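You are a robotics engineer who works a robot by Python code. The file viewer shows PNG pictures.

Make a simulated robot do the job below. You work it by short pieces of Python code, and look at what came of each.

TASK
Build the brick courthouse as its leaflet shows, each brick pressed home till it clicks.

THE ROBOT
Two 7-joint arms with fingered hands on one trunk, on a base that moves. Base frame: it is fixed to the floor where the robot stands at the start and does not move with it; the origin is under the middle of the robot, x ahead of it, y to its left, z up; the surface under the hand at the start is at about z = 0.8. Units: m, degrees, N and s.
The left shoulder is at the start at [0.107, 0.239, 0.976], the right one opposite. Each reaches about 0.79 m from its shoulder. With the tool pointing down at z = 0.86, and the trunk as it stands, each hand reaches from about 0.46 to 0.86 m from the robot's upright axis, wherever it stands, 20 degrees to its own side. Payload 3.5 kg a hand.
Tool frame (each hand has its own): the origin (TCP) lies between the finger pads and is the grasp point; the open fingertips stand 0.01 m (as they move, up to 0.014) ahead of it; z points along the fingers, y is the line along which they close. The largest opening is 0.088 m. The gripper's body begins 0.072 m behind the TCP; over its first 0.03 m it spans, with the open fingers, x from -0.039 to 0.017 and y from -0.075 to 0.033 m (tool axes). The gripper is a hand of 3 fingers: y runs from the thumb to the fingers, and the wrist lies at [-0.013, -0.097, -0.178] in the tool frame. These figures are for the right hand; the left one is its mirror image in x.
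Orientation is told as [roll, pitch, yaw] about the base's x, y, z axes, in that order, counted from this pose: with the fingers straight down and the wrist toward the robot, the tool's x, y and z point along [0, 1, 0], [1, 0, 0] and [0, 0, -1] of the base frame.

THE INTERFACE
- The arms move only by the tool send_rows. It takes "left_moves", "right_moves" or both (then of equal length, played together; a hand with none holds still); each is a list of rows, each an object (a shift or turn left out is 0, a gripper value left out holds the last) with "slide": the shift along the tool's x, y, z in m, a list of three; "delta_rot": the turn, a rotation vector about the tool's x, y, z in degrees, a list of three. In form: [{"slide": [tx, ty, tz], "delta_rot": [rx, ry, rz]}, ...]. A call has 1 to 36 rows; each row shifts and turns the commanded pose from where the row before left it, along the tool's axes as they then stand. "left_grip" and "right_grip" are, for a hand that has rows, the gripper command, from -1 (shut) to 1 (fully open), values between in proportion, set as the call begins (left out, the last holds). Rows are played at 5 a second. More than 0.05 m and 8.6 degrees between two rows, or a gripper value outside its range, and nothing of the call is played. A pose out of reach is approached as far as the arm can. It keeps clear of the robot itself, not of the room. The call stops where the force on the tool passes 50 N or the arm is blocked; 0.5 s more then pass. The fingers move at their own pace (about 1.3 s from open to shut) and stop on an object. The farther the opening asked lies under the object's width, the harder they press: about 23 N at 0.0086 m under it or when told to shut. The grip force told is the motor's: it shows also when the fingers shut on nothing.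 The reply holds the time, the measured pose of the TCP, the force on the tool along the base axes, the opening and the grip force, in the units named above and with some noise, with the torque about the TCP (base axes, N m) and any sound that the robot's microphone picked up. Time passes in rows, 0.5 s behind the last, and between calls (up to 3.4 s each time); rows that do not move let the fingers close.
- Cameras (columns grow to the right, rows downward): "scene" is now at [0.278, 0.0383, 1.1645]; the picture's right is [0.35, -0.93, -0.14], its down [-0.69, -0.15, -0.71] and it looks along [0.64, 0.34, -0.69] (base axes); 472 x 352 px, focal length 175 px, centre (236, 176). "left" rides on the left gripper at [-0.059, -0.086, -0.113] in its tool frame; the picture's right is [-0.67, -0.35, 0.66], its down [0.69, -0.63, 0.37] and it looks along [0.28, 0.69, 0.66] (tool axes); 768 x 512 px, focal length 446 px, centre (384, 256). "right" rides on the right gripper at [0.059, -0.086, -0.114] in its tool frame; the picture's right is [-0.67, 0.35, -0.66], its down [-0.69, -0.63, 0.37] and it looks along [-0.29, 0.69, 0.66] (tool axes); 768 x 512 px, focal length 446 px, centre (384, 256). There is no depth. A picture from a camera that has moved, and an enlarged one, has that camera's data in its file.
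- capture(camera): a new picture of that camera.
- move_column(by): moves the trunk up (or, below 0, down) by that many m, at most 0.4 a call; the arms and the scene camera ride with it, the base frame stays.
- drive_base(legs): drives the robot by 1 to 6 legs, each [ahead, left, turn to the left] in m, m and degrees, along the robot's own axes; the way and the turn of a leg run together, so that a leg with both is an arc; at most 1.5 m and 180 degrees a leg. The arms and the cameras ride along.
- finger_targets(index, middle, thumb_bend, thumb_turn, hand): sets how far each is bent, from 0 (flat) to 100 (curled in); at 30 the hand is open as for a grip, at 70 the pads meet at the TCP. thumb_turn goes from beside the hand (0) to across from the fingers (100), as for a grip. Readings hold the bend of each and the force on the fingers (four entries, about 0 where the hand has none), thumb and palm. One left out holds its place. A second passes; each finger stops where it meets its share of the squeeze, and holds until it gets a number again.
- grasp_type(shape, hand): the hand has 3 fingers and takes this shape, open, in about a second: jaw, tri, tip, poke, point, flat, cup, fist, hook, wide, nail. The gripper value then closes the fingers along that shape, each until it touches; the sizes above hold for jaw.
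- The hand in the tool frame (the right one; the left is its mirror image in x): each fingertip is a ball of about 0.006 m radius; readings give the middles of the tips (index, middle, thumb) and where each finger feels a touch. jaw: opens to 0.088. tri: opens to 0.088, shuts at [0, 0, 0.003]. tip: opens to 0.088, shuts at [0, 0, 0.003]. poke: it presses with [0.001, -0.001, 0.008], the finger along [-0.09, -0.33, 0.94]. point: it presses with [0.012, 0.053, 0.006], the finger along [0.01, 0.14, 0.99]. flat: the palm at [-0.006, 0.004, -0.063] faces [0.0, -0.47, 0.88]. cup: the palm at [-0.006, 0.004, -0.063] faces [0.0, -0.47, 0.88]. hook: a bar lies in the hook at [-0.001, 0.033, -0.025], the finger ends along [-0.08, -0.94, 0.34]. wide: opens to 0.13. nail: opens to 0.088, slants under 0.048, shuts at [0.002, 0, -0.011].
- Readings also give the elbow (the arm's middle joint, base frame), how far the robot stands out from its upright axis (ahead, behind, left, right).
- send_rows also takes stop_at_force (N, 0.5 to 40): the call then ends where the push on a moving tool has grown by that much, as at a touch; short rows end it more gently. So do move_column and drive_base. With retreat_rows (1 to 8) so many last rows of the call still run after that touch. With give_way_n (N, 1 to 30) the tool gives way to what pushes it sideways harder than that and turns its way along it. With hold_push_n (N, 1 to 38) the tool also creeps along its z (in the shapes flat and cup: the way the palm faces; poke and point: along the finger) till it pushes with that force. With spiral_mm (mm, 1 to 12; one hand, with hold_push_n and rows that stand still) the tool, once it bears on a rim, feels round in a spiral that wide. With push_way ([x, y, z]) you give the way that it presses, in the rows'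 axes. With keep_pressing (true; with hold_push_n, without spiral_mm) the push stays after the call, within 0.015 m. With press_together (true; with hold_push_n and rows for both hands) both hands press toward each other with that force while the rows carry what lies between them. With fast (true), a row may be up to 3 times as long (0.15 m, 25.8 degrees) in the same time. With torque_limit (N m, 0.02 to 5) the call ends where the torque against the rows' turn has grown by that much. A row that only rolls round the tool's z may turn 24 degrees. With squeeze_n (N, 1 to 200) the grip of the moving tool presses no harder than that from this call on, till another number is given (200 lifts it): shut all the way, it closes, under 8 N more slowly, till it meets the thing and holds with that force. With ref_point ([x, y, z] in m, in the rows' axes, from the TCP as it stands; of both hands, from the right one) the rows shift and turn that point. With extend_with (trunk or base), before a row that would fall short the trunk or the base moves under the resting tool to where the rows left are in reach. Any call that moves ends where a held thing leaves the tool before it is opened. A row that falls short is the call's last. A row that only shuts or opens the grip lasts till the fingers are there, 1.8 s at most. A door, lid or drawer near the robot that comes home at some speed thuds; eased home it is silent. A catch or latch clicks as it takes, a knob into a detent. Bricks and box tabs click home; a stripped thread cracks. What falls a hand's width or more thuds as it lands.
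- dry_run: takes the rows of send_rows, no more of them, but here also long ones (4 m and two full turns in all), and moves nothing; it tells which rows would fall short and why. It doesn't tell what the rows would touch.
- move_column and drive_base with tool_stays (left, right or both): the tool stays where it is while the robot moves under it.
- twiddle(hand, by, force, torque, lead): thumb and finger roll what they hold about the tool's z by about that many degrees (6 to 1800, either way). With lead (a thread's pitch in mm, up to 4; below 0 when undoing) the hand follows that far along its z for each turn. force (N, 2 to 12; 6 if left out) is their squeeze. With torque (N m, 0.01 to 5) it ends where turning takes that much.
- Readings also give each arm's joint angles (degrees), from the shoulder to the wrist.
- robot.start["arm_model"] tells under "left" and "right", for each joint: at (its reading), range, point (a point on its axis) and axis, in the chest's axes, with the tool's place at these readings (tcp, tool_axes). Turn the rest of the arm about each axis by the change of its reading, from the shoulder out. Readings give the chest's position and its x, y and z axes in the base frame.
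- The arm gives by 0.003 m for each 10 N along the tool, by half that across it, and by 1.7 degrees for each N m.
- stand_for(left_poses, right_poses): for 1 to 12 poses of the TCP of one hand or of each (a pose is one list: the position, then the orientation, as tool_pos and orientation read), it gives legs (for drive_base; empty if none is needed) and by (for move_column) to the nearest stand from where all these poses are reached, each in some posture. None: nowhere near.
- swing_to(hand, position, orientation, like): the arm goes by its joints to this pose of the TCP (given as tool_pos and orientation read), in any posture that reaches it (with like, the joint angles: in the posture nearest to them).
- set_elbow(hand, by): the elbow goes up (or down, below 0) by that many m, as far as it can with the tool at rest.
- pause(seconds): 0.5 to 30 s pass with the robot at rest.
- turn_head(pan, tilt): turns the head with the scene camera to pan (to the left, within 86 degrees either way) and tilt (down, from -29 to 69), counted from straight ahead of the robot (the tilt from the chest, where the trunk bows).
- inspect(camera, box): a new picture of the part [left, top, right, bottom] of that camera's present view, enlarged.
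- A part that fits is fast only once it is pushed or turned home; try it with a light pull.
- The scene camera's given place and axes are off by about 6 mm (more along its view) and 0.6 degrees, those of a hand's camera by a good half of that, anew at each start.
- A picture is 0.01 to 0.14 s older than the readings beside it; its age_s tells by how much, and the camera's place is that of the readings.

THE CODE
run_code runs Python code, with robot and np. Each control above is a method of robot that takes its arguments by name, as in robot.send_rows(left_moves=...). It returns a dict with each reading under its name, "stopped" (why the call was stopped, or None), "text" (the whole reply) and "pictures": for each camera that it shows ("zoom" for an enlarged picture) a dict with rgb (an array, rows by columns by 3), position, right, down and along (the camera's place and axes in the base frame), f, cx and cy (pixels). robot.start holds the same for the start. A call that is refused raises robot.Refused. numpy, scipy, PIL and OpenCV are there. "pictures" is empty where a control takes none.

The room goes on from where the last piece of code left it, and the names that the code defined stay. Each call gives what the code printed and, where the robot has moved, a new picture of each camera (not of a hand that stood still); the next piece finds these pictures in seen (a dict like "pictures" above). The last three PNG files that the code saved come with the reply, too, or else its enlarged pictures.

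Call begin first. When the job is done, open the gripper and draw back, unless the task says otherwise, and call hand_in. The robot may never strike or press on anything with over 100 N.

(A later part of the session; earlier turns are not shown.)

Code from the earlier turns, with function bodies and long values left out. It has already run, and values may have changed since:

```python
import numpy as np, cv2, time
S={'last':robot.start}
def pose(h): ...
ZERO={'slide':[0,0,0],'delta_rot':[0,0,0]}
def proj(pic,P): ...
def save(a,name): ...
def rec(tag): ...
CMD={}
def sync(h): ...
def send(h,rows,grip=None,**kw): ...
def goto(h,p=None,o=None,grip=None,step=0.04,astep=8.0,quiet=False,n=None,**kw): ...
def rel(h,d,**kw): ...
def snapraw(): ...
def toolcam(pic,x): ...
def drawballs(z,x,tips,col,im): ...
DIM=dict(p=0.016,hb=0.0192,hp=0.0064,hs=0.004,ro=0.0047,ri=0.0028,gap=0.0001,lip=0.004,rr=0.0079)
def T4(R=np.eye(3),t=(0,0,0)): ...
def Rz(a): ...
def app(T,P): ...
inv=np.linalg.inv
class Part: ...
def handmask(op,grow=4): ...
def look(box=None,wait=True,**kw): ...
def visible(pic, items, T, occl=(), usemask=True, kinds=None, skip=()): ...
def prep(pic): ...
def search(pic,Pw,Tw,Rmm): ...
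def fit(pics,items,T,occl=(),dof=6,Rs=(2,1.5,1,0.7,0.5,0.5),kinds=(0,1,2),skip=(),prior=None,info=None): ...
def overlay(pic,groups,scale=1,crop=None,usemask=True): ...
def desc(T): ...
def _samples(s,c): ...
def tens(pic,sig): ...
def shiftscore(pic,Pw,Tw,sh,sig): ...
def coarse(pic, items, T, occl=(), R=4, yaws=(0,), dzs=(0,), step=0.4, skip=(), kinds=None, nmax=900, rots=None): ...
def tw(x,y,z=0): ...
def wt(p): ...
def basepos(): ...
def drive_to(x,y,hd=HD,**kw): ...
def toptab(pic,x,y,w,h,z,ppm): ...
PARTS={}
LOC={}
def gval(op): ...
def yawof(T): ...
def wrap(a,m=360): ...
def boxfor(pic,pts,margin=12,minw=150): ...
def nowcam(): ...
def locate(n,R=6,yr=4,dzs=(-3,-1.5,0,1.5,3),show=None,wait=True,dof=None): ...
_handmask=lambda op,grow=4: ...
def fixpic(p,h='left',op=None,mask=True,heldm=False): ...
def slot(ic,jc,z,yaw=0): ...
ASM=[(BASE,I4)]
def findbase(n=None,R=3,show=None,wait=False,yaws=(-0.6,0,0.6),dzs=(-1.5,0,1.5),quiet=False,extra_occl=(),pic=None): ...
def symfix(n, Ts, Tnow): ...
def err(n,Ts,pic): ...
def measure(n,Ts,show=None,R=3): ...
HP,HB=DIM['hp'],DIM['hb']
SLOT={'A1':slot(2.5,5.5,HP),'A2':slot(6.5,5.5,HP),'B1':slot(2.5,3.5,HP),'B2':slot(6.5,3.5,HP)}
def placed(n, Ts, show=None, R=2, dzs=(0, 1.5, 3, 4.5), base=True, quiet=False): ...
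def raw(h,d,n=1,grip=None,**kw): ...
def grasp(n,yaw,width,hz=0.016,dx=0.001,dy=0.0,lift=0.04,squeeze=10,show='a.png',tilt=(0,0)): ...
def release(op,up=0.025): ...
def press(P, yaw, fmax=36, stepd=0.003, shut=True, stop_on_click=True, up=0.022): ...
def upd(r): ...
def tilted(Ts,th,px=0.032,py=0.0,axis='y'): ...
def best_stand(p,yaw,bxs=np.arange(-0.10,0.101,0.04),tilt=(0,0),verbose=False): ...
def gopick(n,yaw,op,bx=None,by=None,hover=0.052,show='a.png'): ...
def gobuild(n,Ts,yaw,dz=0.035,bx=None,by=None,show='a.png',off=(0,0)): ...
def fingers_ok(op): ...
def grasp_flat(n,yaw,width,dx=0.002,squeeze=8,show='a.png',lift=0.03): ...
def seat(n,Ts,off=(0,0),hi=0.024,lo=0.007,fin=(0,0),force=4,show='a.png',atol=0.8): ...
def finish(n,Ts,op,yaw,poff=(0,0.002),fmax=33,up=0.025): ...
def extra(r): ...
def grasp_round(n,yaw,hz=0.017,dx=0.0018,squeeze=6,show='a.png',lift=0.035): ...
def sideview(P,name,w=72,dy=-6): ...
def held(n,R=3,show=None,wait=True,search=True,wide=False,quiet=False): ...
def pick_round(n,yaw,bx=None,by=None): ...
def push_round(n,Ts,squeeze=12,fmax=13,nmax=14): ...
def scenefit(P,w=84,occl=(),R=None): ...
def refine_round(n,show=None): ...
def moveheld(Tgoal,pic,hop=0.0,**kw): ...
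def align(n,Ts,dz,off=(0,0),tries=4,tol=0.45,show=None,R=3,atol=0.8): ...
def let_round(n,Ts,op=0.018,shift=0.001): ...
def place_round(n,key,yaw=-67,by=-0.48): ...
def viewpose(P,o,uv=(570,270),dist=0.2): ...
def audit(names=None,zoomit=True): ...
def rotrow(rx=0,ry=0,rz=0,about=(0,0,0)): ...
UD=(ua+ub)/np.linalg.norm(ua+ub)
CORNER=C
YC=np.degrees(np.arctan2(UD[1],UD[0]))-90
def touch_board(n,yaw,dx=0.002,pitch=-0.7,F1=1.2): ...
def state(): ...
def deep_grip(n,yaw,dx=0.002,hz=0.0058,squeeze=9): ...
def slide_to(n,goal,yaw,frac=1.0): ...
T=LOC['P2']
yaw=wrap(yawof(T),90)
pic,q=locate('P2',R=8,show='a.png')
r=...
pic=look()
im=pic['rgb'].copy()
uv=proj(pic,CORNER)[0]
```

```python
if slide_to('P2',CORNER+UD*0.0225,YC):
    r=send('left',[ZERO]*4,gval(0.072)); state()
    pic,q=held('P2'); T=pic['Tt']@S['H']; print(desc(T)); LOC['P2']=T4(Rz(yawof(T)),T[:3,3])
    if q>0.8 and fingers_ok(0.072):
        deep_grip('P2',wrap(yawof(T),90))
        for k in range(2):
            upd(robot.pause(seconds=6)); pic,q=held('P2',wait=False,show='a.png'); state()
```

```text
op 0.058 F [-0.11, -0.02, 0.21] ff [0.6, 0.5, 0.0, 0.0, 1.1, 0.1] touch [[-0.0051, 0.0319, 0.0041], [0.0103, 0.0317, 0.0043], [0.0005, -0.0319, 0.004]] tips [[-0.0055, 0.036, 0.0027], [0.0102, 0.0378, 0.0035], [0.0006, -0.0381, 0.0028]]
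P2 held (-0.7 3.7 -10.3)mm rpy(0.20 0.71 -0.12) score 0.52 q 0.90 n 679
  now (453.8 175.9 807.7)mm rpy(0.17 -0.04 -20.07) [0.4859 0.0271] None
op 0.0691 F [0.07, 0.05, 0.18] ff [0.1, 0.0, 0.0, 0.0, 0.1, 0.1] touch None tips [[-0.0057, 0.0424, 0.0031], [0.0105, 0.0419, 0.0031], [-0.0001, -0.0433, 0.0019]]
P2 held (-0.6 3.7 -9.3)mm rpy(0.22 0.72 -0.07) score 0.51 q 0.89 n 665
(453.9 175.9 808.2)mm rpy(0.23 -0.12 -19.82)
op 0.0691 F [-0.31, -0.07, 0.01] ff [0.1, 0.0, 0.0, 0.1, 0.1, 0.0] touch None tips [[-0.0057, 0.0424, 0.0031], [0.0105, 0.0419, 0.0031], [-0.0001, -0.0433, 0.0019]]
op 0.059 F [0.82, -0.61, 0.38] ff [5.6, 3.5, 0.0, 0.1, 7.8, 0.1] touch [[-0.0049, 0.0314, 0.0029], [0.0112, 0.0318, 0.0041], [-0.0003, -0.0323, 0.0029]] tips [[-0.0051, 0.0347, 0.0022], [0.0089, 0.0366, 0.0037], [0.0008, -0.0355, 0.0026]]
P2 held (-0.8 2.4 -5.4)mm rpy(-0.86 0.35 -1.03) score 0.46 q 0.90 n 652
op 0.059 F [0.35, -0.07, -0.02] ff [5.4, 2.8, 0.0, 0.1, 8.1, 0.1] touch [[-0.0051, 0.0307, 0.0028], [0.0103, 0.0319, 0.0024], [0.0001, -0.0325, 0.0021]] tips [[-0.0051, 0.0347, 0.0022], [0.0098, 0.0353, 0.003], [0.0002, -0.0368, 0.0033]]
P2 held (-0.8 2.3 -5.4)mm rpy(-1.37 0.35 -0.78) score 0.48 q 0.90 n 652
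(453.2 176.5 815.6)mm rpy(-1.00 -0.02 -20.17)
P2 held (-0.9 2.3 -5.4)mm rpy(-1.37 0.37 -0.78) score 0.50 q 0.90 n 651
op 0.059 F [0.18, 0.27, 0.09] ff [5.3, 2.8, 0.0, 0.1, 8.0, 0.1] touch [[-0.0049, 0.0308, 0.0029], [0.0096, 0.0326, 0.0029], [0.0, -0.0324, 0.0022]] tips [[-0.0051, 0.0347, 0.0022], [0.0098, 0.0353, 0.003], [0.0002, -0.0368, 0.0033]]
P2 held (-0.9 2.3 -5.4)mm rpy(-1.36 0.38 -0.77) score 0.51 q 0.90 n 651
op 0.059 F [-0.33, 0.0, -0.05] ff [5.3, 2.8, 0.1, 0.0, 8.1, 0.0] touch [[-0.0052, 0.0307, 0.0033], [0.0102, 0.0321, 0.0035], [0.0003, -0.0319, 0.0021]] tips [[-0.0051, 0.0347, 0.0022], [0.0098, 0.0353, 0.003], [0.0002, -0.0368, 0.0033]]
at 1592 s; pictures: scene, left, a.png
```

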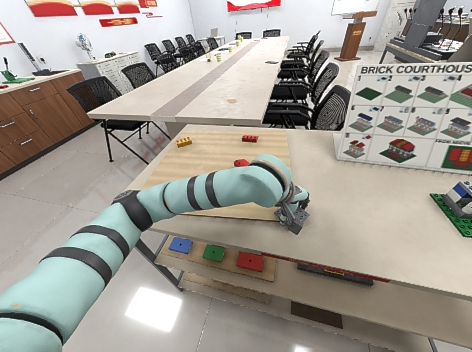

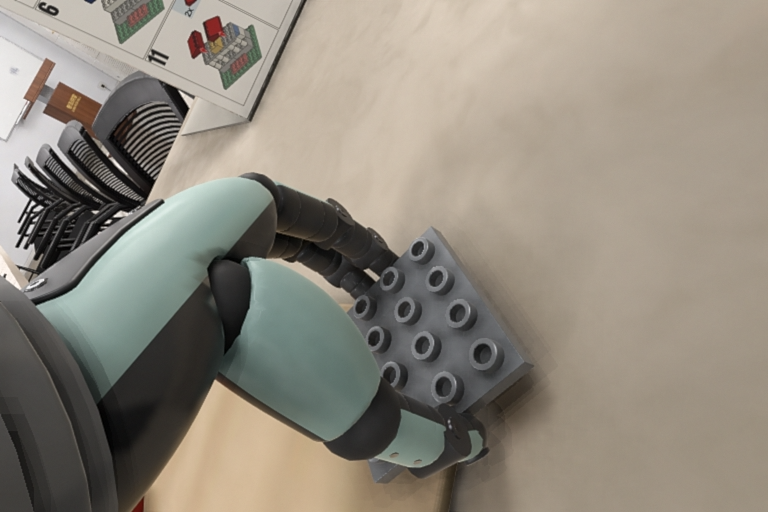

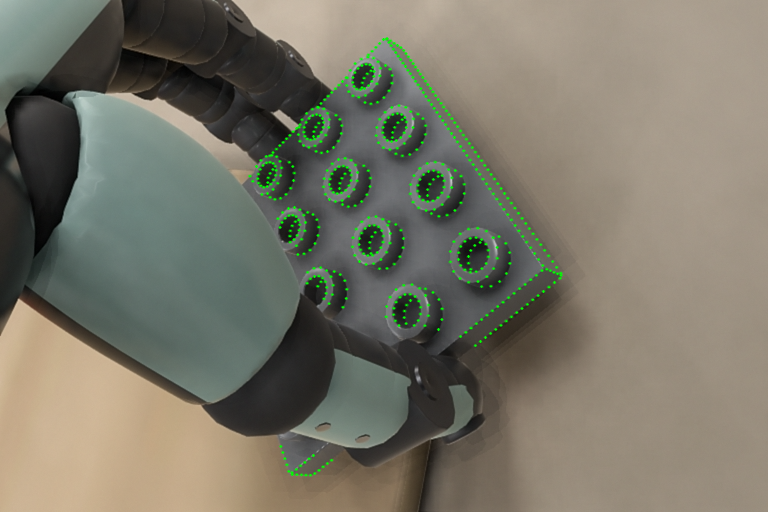

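```python
goto('left',np.r_[CMD['left'][0][:2],0.85],step=0.01,quiet=True)
S['zc']=0.915
gobuild('P2',SLOT['P2'],22.3,dz=0.036,bx=-0.03,by=-0.54,off=(0.002,0))
state()
```

```text
base at [-0.033 -0.541 17.9  ] None []
left t 1601.8 pos [0.7152, -0.2513, 0.9069] ori [0.0, -0.2, 22.5] F [-0.4, 0.6, -0.2] M [-0.01, 0.0, -0.02] open 0.0589 gf 9.1 stopped None
[96.1, 46.4, -54.0, 97.4, 91.0, -114.9, 107.3] [0.428, -0.0745, 1.0079]
P2 held (-0.9 2.2 -5.3)mm rpy(-1.82 0.42 -0.70) score 0.55 q 0.95 n 649
base (681.4 -223.7 799.9)mm rpy(-0.08 -0.06 -67.56) score 0.67 q 0.75 n 1039
(array([ 3.4645,  1.985 , 37.1176]), array([-0.1057, -1.8966, -0.5525]))
op 0.0589 F [0.1, 0.4, 0.26] ff [5.3, 2.8, 0.0, 0.0, 7.9, 0.1] touch [[-0.0047, 0.0307, 0.0024], [0.0098, 0.031, 0.0023], [0.0003, -0.0316, 0.0027]] tips [[-0.0051, 0.0347, 0.0022], [0.0101, 0.0358, 0.0046], [0.0002, -0.0368, 0.0033]]
at 1603 s; pictures: scene, right, left, a.png
```

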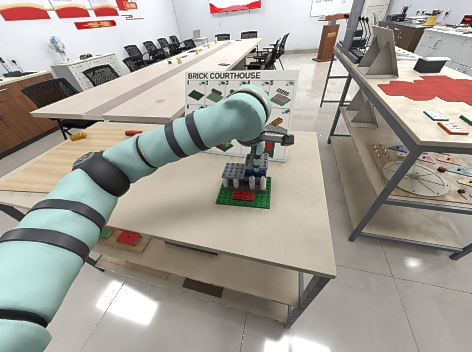

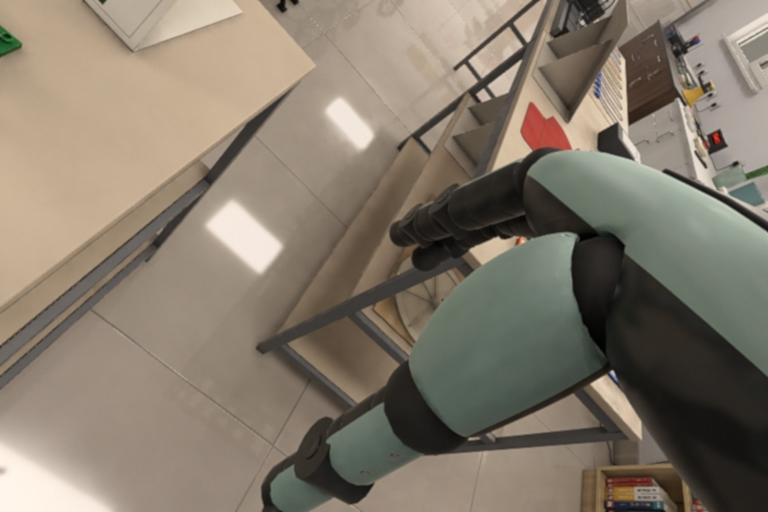

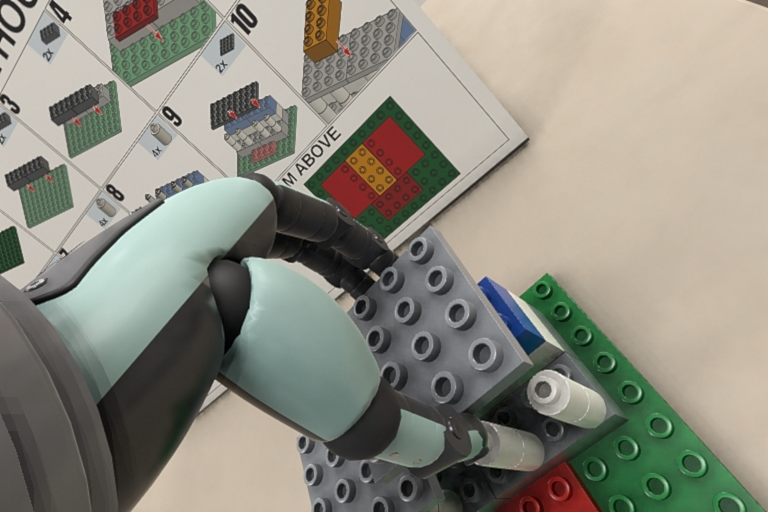

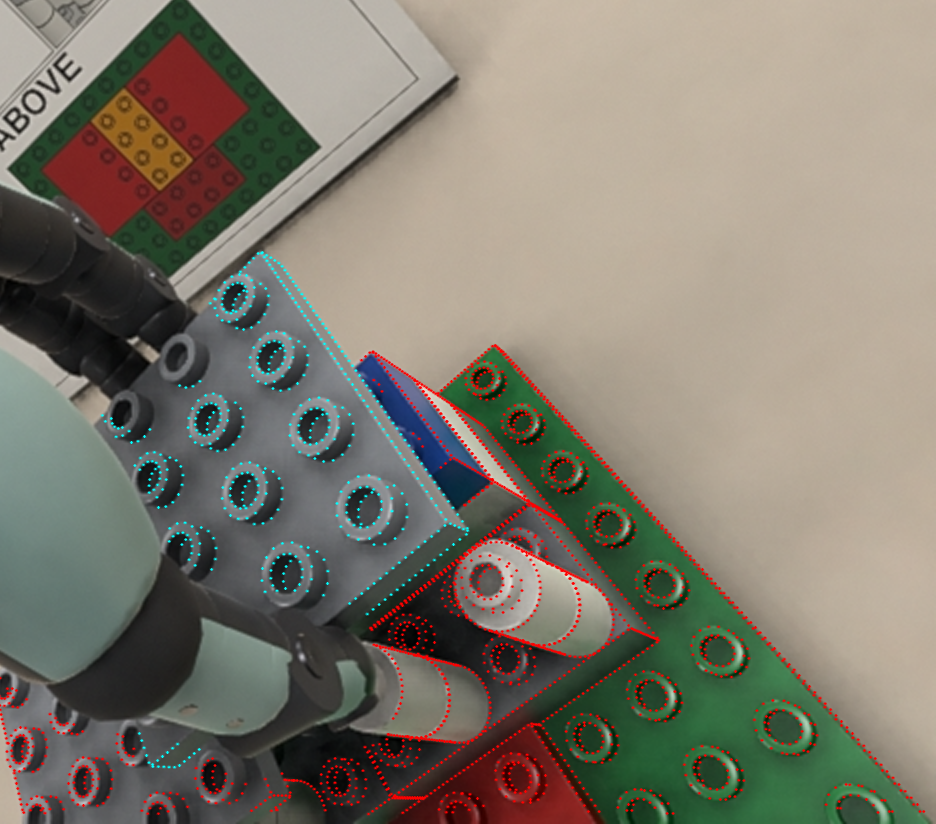

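```python
Ts=SLOT['P2']
res=seat('P2',Ts,off=(0.0015,0),hi=0.02,lo=0.008,fin=(0.0002,0),force=3,atol=0.9); print(res); state()
z=sideview(app(S['TB'],[0.02,0,0.055]),'c.png',w=80,dy=0)
```

```text
err mm [ 3.46  1.94 37.18] deg [-0.09 -1.9  -0.56] q 0.94 0.75 F [0.08, -0.18, -0.37] H (-0.9 2.2 -5.3)mm rpy(-1.83 0.42 -0.70)
  err mm [ 2.52 -0.51 19.85] deg [-0.61 -0.32 -0.48] q 0.95 0.83 F [-0.07, -0.28, -0.44] H (-1.0 2.2 -5.3)mm rpy(-1.88 0.48 -0.69)
  err mm [ 1.21 -0.23 19.73] deg [-0.53 -0.3  -0.49] q 0.96 0.83 F [-0.23, -0.12, 0.36] H (-0.9 2.2 -5.3)mm rpy(-1.91 0.47 -0.70)
  err mm [ 1.21 -0.21 19.75] deg [-0.54 -0.3  -0.5 ] q 0.96 0.83 F [0.48, -0.15, -0.37] H (-1.0 2.2 -5.3)mm rpy(-1.92 0.48 -0.70)
  err mm [1.42 0.21 8.22] deg [-0.71 -0.29 -0.45] q 0.95 0.86 F [-0.29, 0.16, -0.28] H (-1.0 2.2 -5.2)mm rpy(-1.83 0.53 -0.68)
  err mm [1.45 0.18 8.3 ] deg [-0.71 -0.32 -0.46] q 0.95 0.86 F [-0.13, 0.05, -0.07] H (-1.0 2.2 -5.2)mm rpy(-1.84 0.54 -0.68)
  err mm [ 0.67 -0.43  8.47] deg [-0.25 -0.24 -0.49] q 0.95 0.85 F [0.19, -0.38, 0.09] H (-1.0 2.2 -5.2)mm rpy(-1.90 0.56 -0.70)
  err mm [ 0.2  -0.28  7.61] deg [-0.27 -0.23 -0.49] q 0.95 0.85 F [-0.27, -0.02, -0.31] H (-1.0 2.2 -5.2)mm rpy(-1.89 0.56 -0.70)
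  err mm [-0.23  0.14  3.37] deg [-0.22 -0.11 -0.08] q 0.95 0.87 F [0.06, 0.48, 1.06] H (-1.2 1.9 -4.7)mm rpy(-1.76 0.49 -0.70)
(array([-0.2344,  0.1425,  3.3704]), array([-0.2153, -0.1107, -0.083 ]))
op 0.0587 F [-0.07, 0.64, 1.24] ff [5.3, 3.3, 0.1, 0.1, 8.5, 0.0] touch [[-0.0062, 0.0304, 0.0031], [0.0093, 0.0308, 0.0033], [-0.0004, -0.0318, 0.0018]] tips [[-0.0059, 0.0356, 0.0036], [0.0093, 0.0345, 0.0027], [0.0002, -0.0368, 0.0033]]
at 1616 s; pictures: scene, left, a.png, c.png
```

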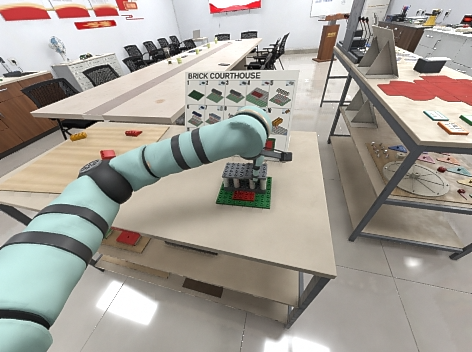

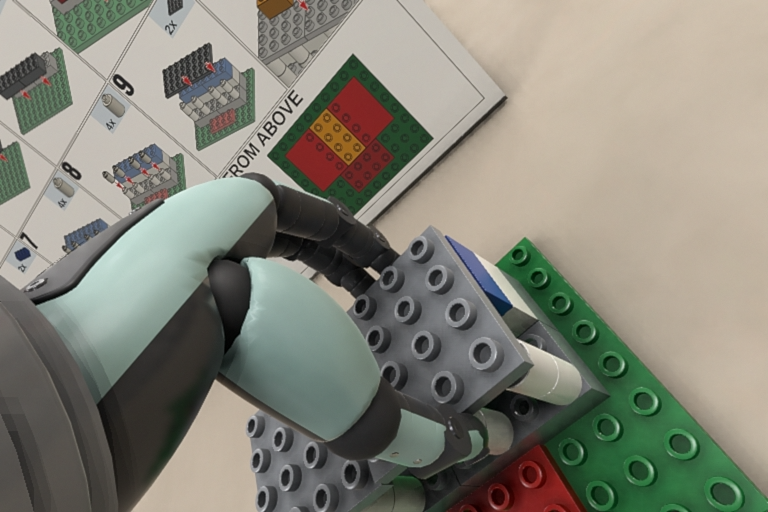

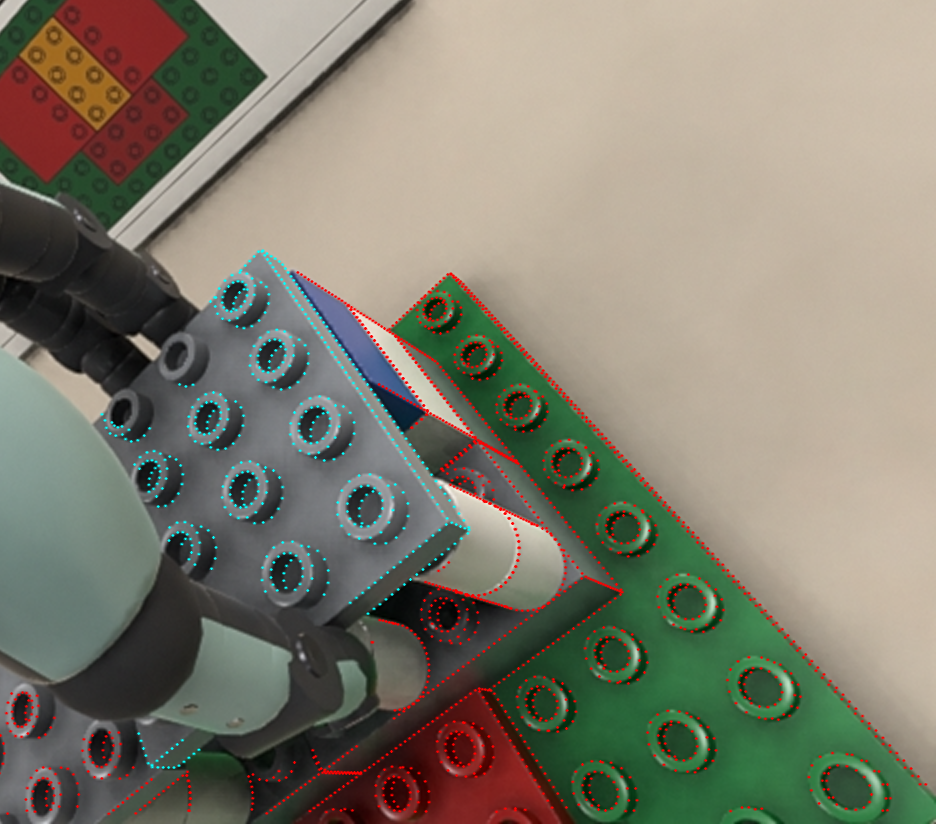

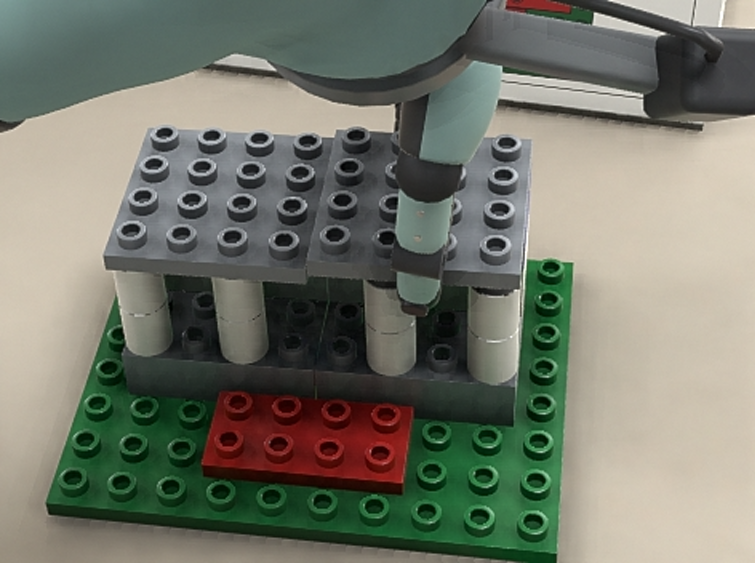

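```python
release(0.074,up=0.028)
e,a,q=placed('P2',Ts,R=3,show='a.png')
if np.abs(e[:2]).max()<0.6 and e[2]<3.9 and q>0.7:
    c=press(app(S['TB'],Ts[:3,3]+[0.001,0.001,HP+0.0035+DIM['hs']]),22.4,fmax=38,stepd=0.0025)
    e,a,q=placed('P2',Ts,R=3,show='a.png')
z=sideview(app(S['TB'],[0.0,0,0.055]),'c.png',w=80,dy=0)
```

```text
left t 1617.2 pos [0.7121, -0.2505, 0.8722] ori [1.7, -0.3, 22.5] F [-0.1, -0.4, -0.4] M [-0.01, -0.03, 0.01] open 0.0735 gf 0.0 stopped None
P2 placed err mm [-0.19  0.09  3.32] deg [-0.18 -0.16 -0.06] q 0.95 n 778 base q 0.85
   HEARD 1630.0 click
press [(0, np.float64(9.5), 1, ''), (2, np.float64(9.1), 1, ''), (7, np.float64(9.2), 1, ''), (13, np.float64(8.7), 2, ''), (15, np.float64(7.8), 2, ''), (19, np.float64(7.3), 2, ''), (24, np.float64(7.0), 3, ''), (26, np.float64(4.9), 2, 'click')] None
P2 placed err mm [-0.17  0.17 -0.17] deg [-0.2   0.06  0.06] q 0.91 n 788 base q 0.80
at 1636 s; pictures: scene, left, a.png, c.png
```

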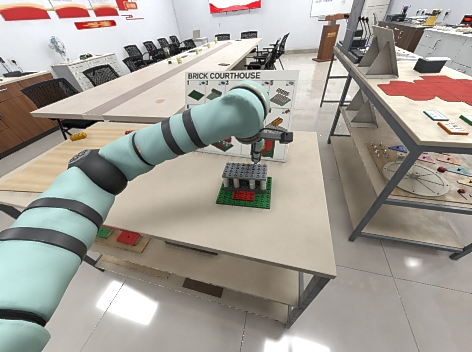

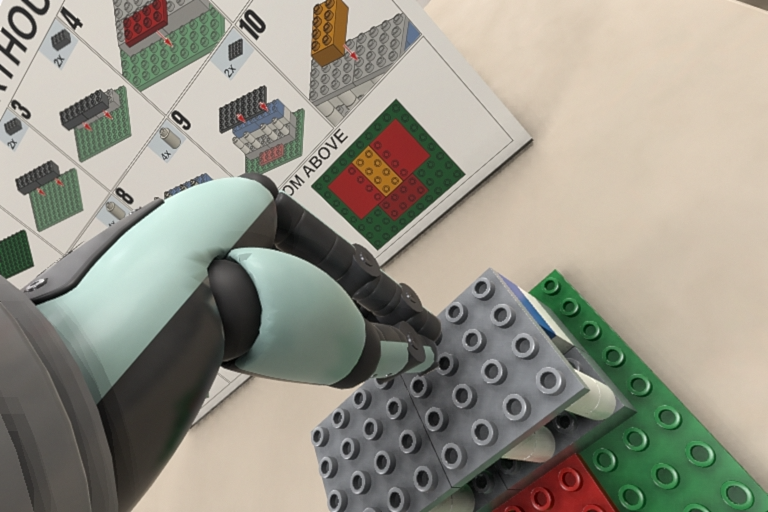

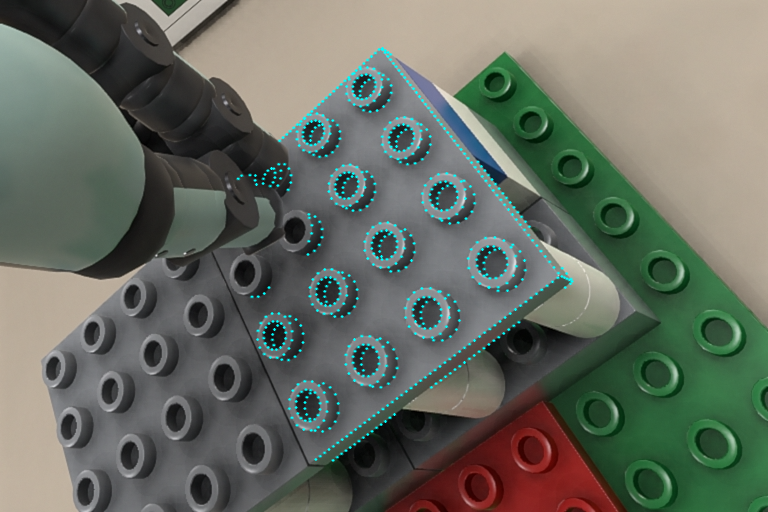

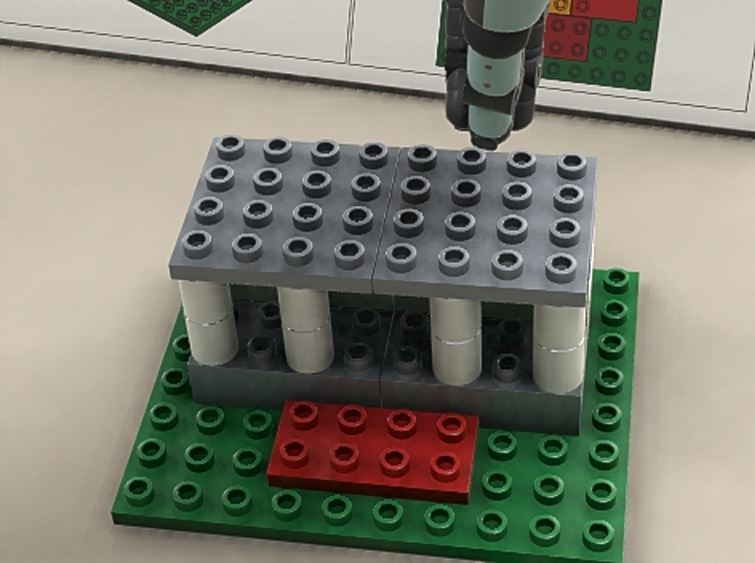

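```python
ASM.append((PARTS['P2'],SLOT['P2']))
SLOT['Y']=slot(4.5,4.5,2*HP+3*HB,yaw=90)
print(PARTS['Y'].nx,PARTS['Y'].ny)
pic,q=gopick('Y',-33,0.076,hover=0.05); print(fingers_ok(0.076))
```

```text
4 2
[(34, np.float64(0.1), np.float64(0.33), array([ 75.,  45., -30.,  75., 100., -88.,   8.])), (34, np.float64(0.1), np.float64(0.41), array([ 81.,  38., -38.,  74.,  94., -84.,  15.])), (34, np.float64(0.1), np.float64(0.25), array([ 70.,  49., -21.,  72., 104., -94.,  -1.]))]
base at [ 0.051  0.318 18.   ] None []
base at [ 0.102  0.328 18.3  ] None []
left t 1651.8 pos [0.5918, 0.7044, 0.8566] ori [0.2, -0.1, -33.1] F [-0.9, 0.0, -0.1] M [-0.01, -0.01, 0.02] open 0.0785 gf 0.0 stopped None
[78.3, 45.3, -29.2, 75.8, 101.8, -92.7, 10.9] [0.2472, 0.8109, 0.9396]
Y at (589.1 706.4 807.7)mm rpy(0.00 0.00 -32.92) score 0.53 q 0.95
fingers out of line [[-0.0052, 0.0407, 0.0048], [0.0087, 0.0446, 0.0035], [-0.0003, -0.0433, 0.0035]]
True
at 1657 s; pictures: scene, right, left, a.png
```

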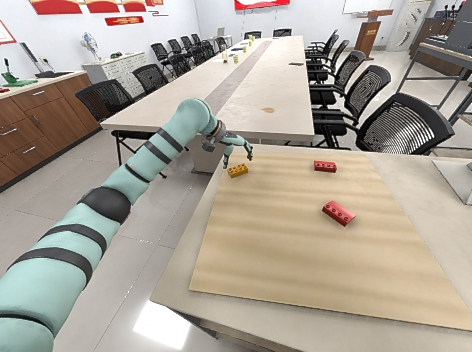

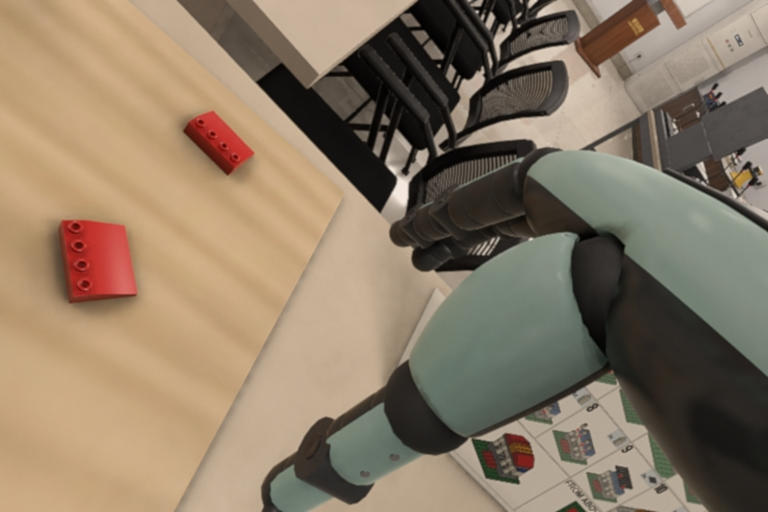

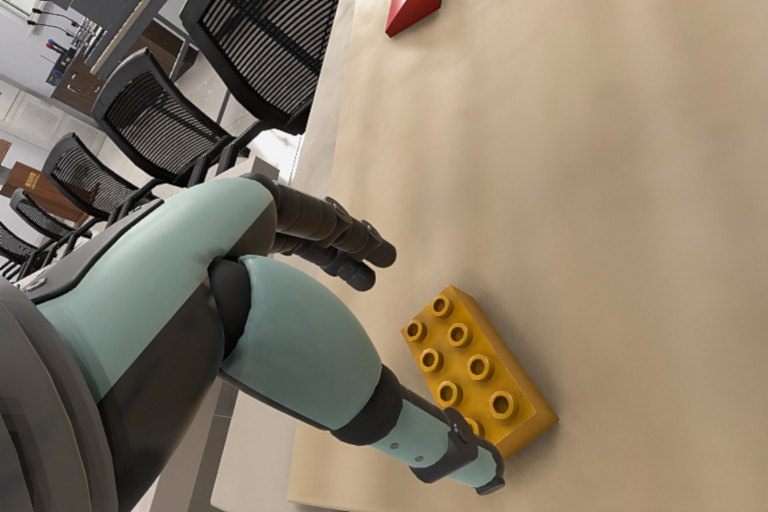

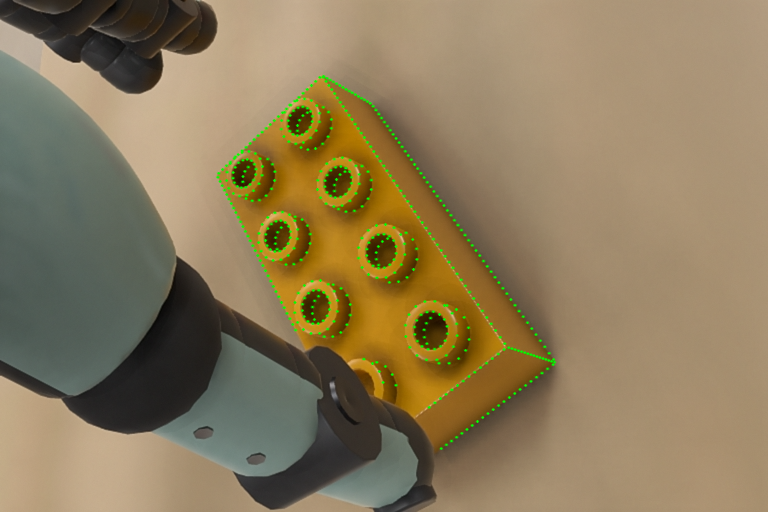

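```python
grasp('Y',yawof(LOC['Y']),0.064,hz=0.016,dx=0.002,squeeze=9,lift=0.02)
upd(robot.pause(seconds=3)); held('Y',show='a.png'); state()
```

```text
left t 1662.9 pos [0.5882, 0.7051, 0.8238] ori [0.1, 0.0, -33.2] F [0.0, -0.5, -0.7] M [-0.03, -0.02, -0.01] open 0.0581 gf 8.8 stopped None
[[-0.004, 0.0347, 0.0024], [0.0085, 0.0351, 0.0037], [-0.0001, -0.0377, 0.0023]] [6.1, 2.6, 0.0, 0.1, 8.5, 0.0]
Y held (-1.3 3.6 -15.3)mm rpy(-0.69 -0.03 -0.38) score 0.50 q 0.91 n 407
Y held (-1.3 3.6 -15.3)mm rpy(-0.71 -0.05 -0.38) score 0.56 q 0.91 n 406
op 0.0581 F [0.01, -0.07, -0.44] ff [6.3, 2.5, 0.0, 0.0, 8.7, 0.0] touch [[-0.0048, 0.0308, 0.0032], [0.0088, 0.0304, 0.002], [-0.0002, -0.033, 0.0022]] tips [[-0.004, 0.0347, 0.0024], [0.0085, 0.0351, 0.0037], [-0.0001, -0.0377, 0.0023]]
at 1668 s; pictures: scene, left, a.png
```

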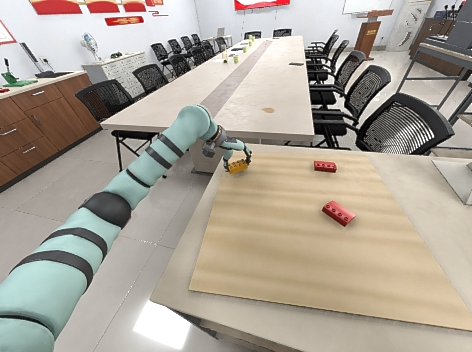

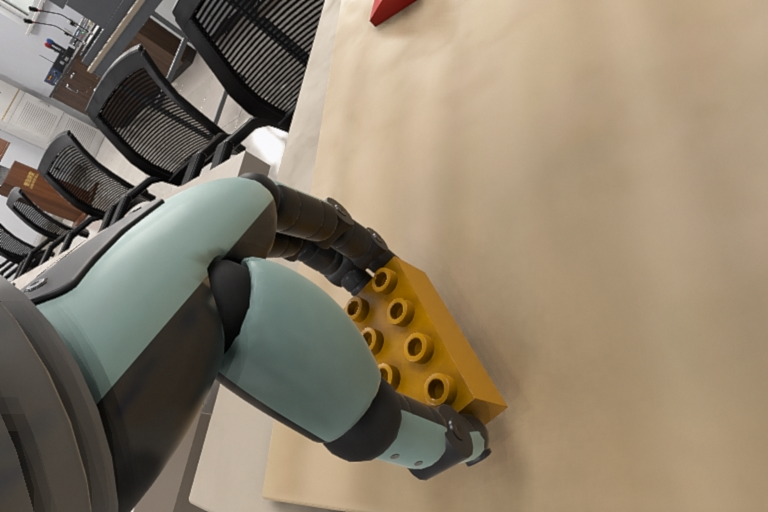

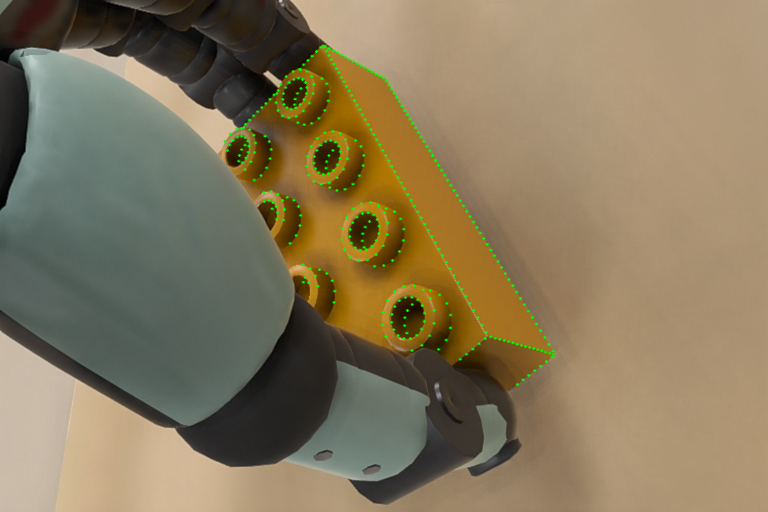

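```python
S['zc']=0.925
Ts=SLOT['Y']
gobuild('Y',Ts,22.3,dz=0.03,bx=-0.03,by=-0.52)
state()
```

```text
base at [ 0.035  0.328 18.   ] None []
base at [-0.029 -0.515 18.1  ] None []
left t 1680.5 pos [0.7005, -0.2222, 0.9151] ori [-0.2, -0.1, 22.3] F [-0.3, -0.7, -0.5] M [-0.01, -0.03, 0.01] open 0.0575 gf 8.7 stopped None
[96.7, 46.8, -53.4, 98.8, 93.1, -116.9, 108.6] [0.4154, -0.0422, 1.0164]
Y held (-1.7 3.6 -14.9)mm rpy(0.52 -0.03 -0.15) score 0.60 q 0.95 n 408
base (683.9 -224.2 801.4)mm rpy(-0.03 -0.19 -68.14) score 0.65 q 0.82 n 1625
(array([ 0.2617, -0.5741, 29.9645]), array([0.1484, 0.6027, 0.2414]))
op 0.0575 F [0.05, -0.07, 0.17] ff [6.2, 3.1, 0.1, 0.1, 9.3, 0.1] touch [[-0.0049, 0.0309, 0.003], [0.0098, 0.0316, 0.0035], [-0.0007, -0.033, 0.0019]] tips [[-0.004, 0.0347, 0.0024], [0.0085, 0.0351, 0.0037], [-0.0001, -0.0377, 0.0023]]
at 1682 s; pictures: scene, right, left, a.png
```

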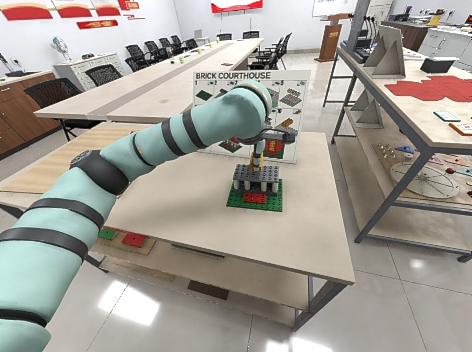

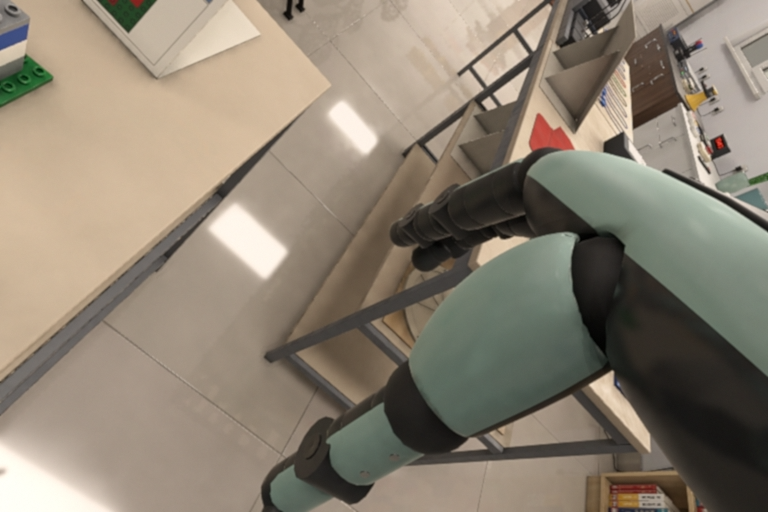

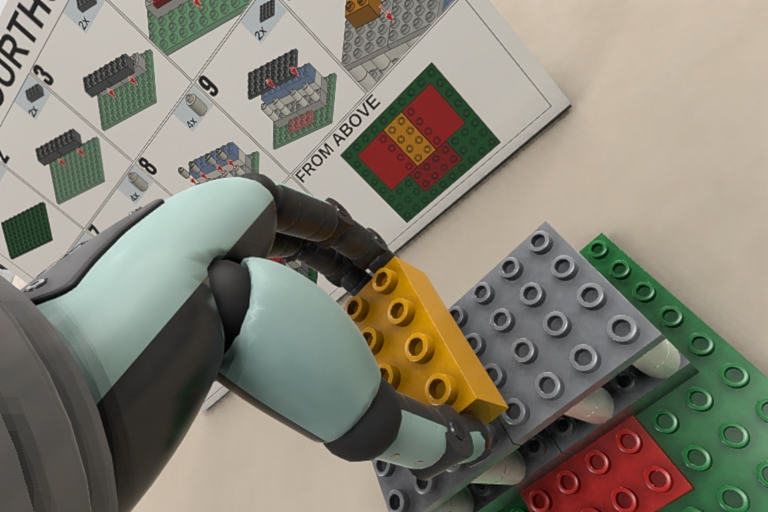

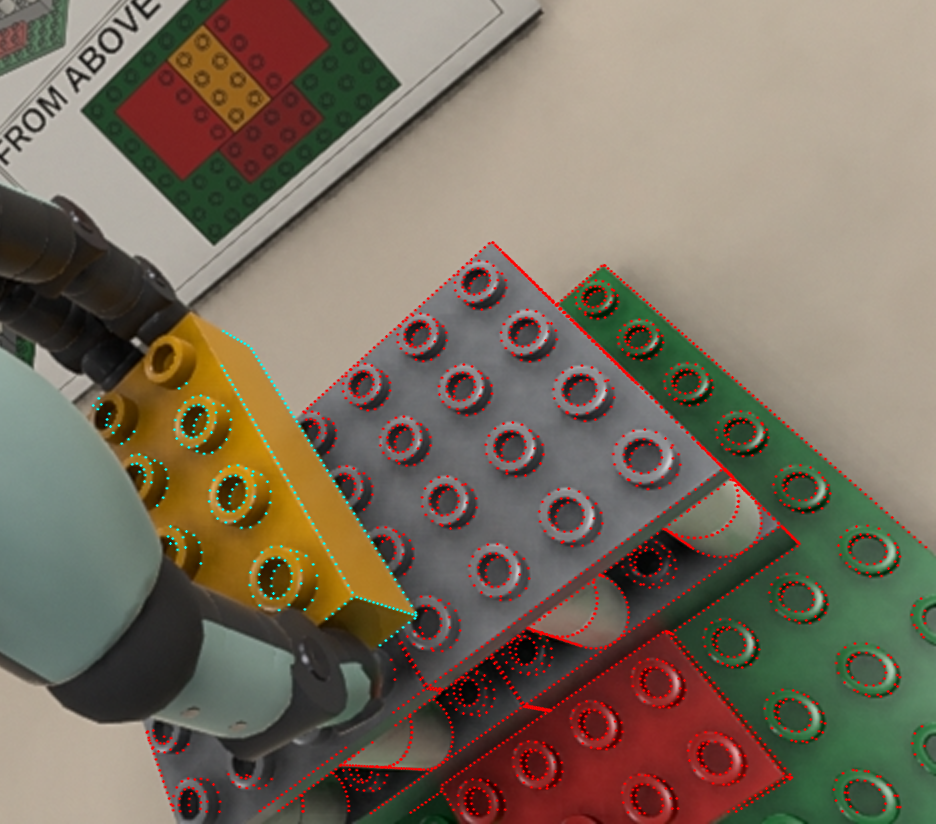

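```python
res=seat('Y',Ts,force=4,lo=0.007); print(res)
if res is not None and np.abs(res[0][:2]).max()<0.6 and res[0][2]<3.9:
    release(0.075,up=0.03); e,a,q=placed('Y',Ts,R=3,show='a.png')
z=sideview(app(S['TB'],[0.0,0,0.06]),'c.png',w=80,dy=0)
```

```text
err mm [ 0.28 -0.59 30.01] deg [0.13 0.61 0.25] q 0.95 0.83 F [0.19, -0.37, -0.02] H (-1.8 3.6 -14.8)mm rpy(0.53 -0.01 -0.14)
  err mm [-0.34 -0.14  7.17] deg [0.09 0.6  0.23] q 0.96 0.86 F [-0.2, 0.09, -0.27] H (-1.8 3.6 -14.8)mm rpy(0.53 0.04 -0.16)
  err mm [-0.17  0.05  3.37] deg [0.17 1.17 0.13] q 0.96 0.87 F [0.3, 0.23, 1.16] H (-1.8 3.7 -14.6)mm rpy(1.10 -0.03 -0.22)
(array([-0.1677,  0.0501,  3.3665]), array([0.1733, 1.1745, 0.1319]))
left t 1688.1 pos [0.701, -0.22, 0.889] ori [-0.2, -0.2, 22.3] F [-0.9, -0.3, -0.7] M [0.01, -0.02, 0.06] open 0.0734 gf 0.1 stopped None
Y placed err mm [-0.17  0.01  3.26] deg [0.03 1.08 0.16] q 0.98 n 533 base q 0.83
at 1690 s; pictures: scene, left, a.png, c.png
```

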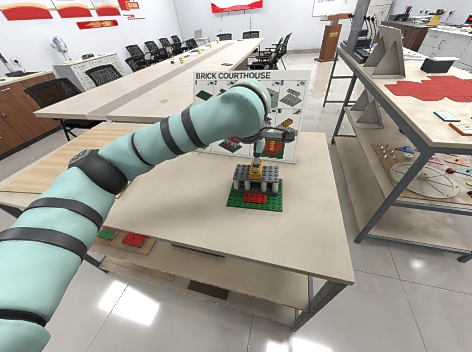

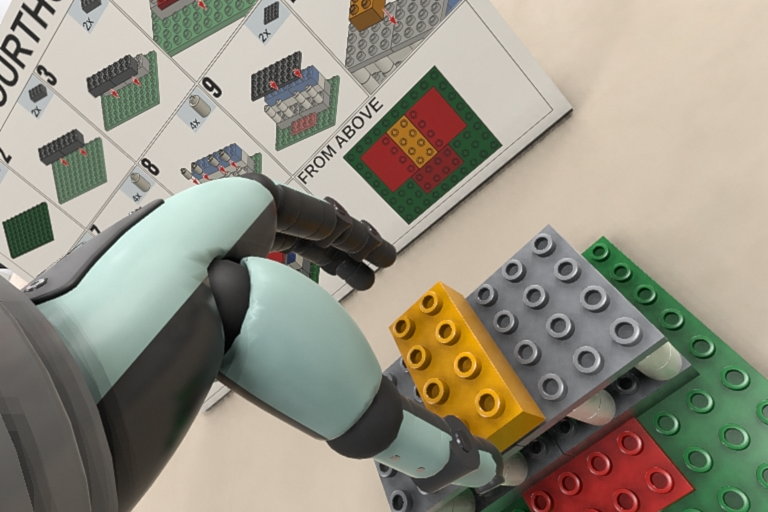

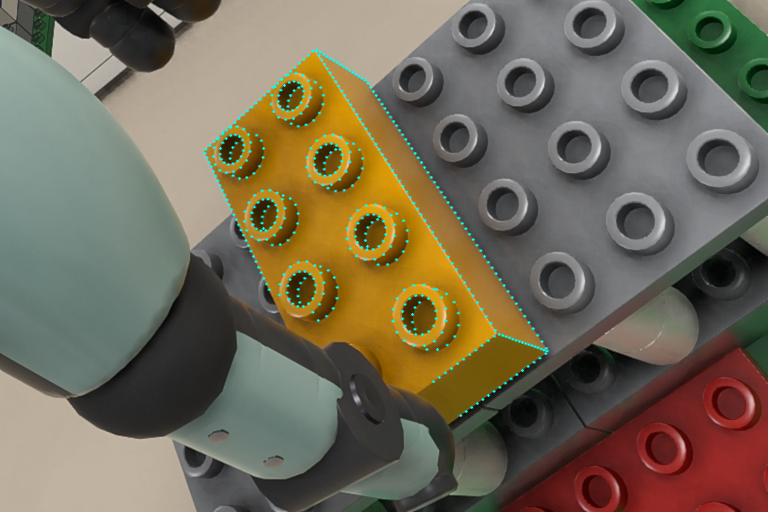

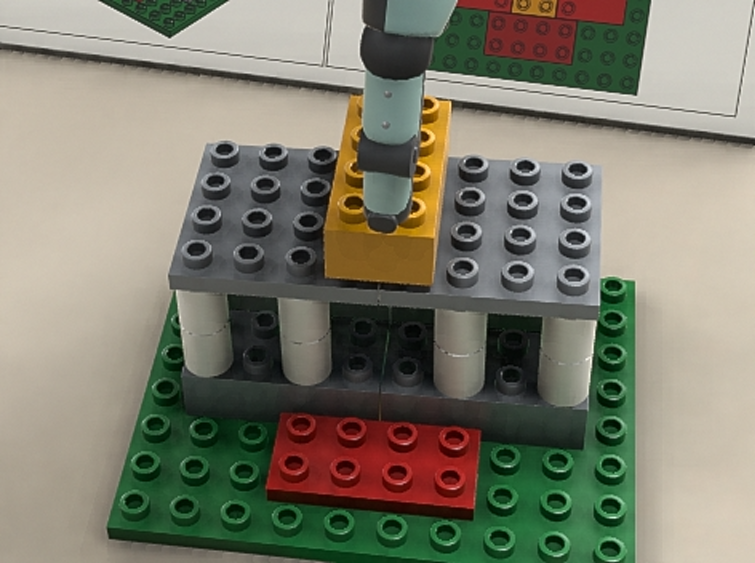

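```python
print(fingers_ok(0.03))
c=press(app(S['TB'],Ts[:3,3]+[-0.002,0.0,HB+0.0033+DIM['hs']]),22.0,fmax=36,stepd=0.0025)
e,a,q=placed('Y',Ts,R=3,show='a.png')
z=sideview(app(S['TB'],[0.0,0,0.06]),'c.png',w=80,dy=0)
```

```text
True
   HEARD 1700.4 click
press [(0, np.float64(9.9), 1, ''), (0, np.float64(7.3), 1, ''), (6, np.float64(6.9), 1, ''), (10, np.float64(6.5), 1, ''), (12, np.float64(4.9), 2, ''), (13, np.float64(3.4), 2, ''), (17, np.float64(3.5), 2, ''), (20, np.float64(3.4), 2, ''), (26, np.float64(1.9), 1, ''), (29, np.float64(1.8), 3, 'click')] None
Y placed err mm [-0.08 -0.04 -0.02] deg [-0.03  0.24  0.25] q 0.93 n 515 base q 0.80
at 1707 s; pictures: scene, left, a.png, c.png
```

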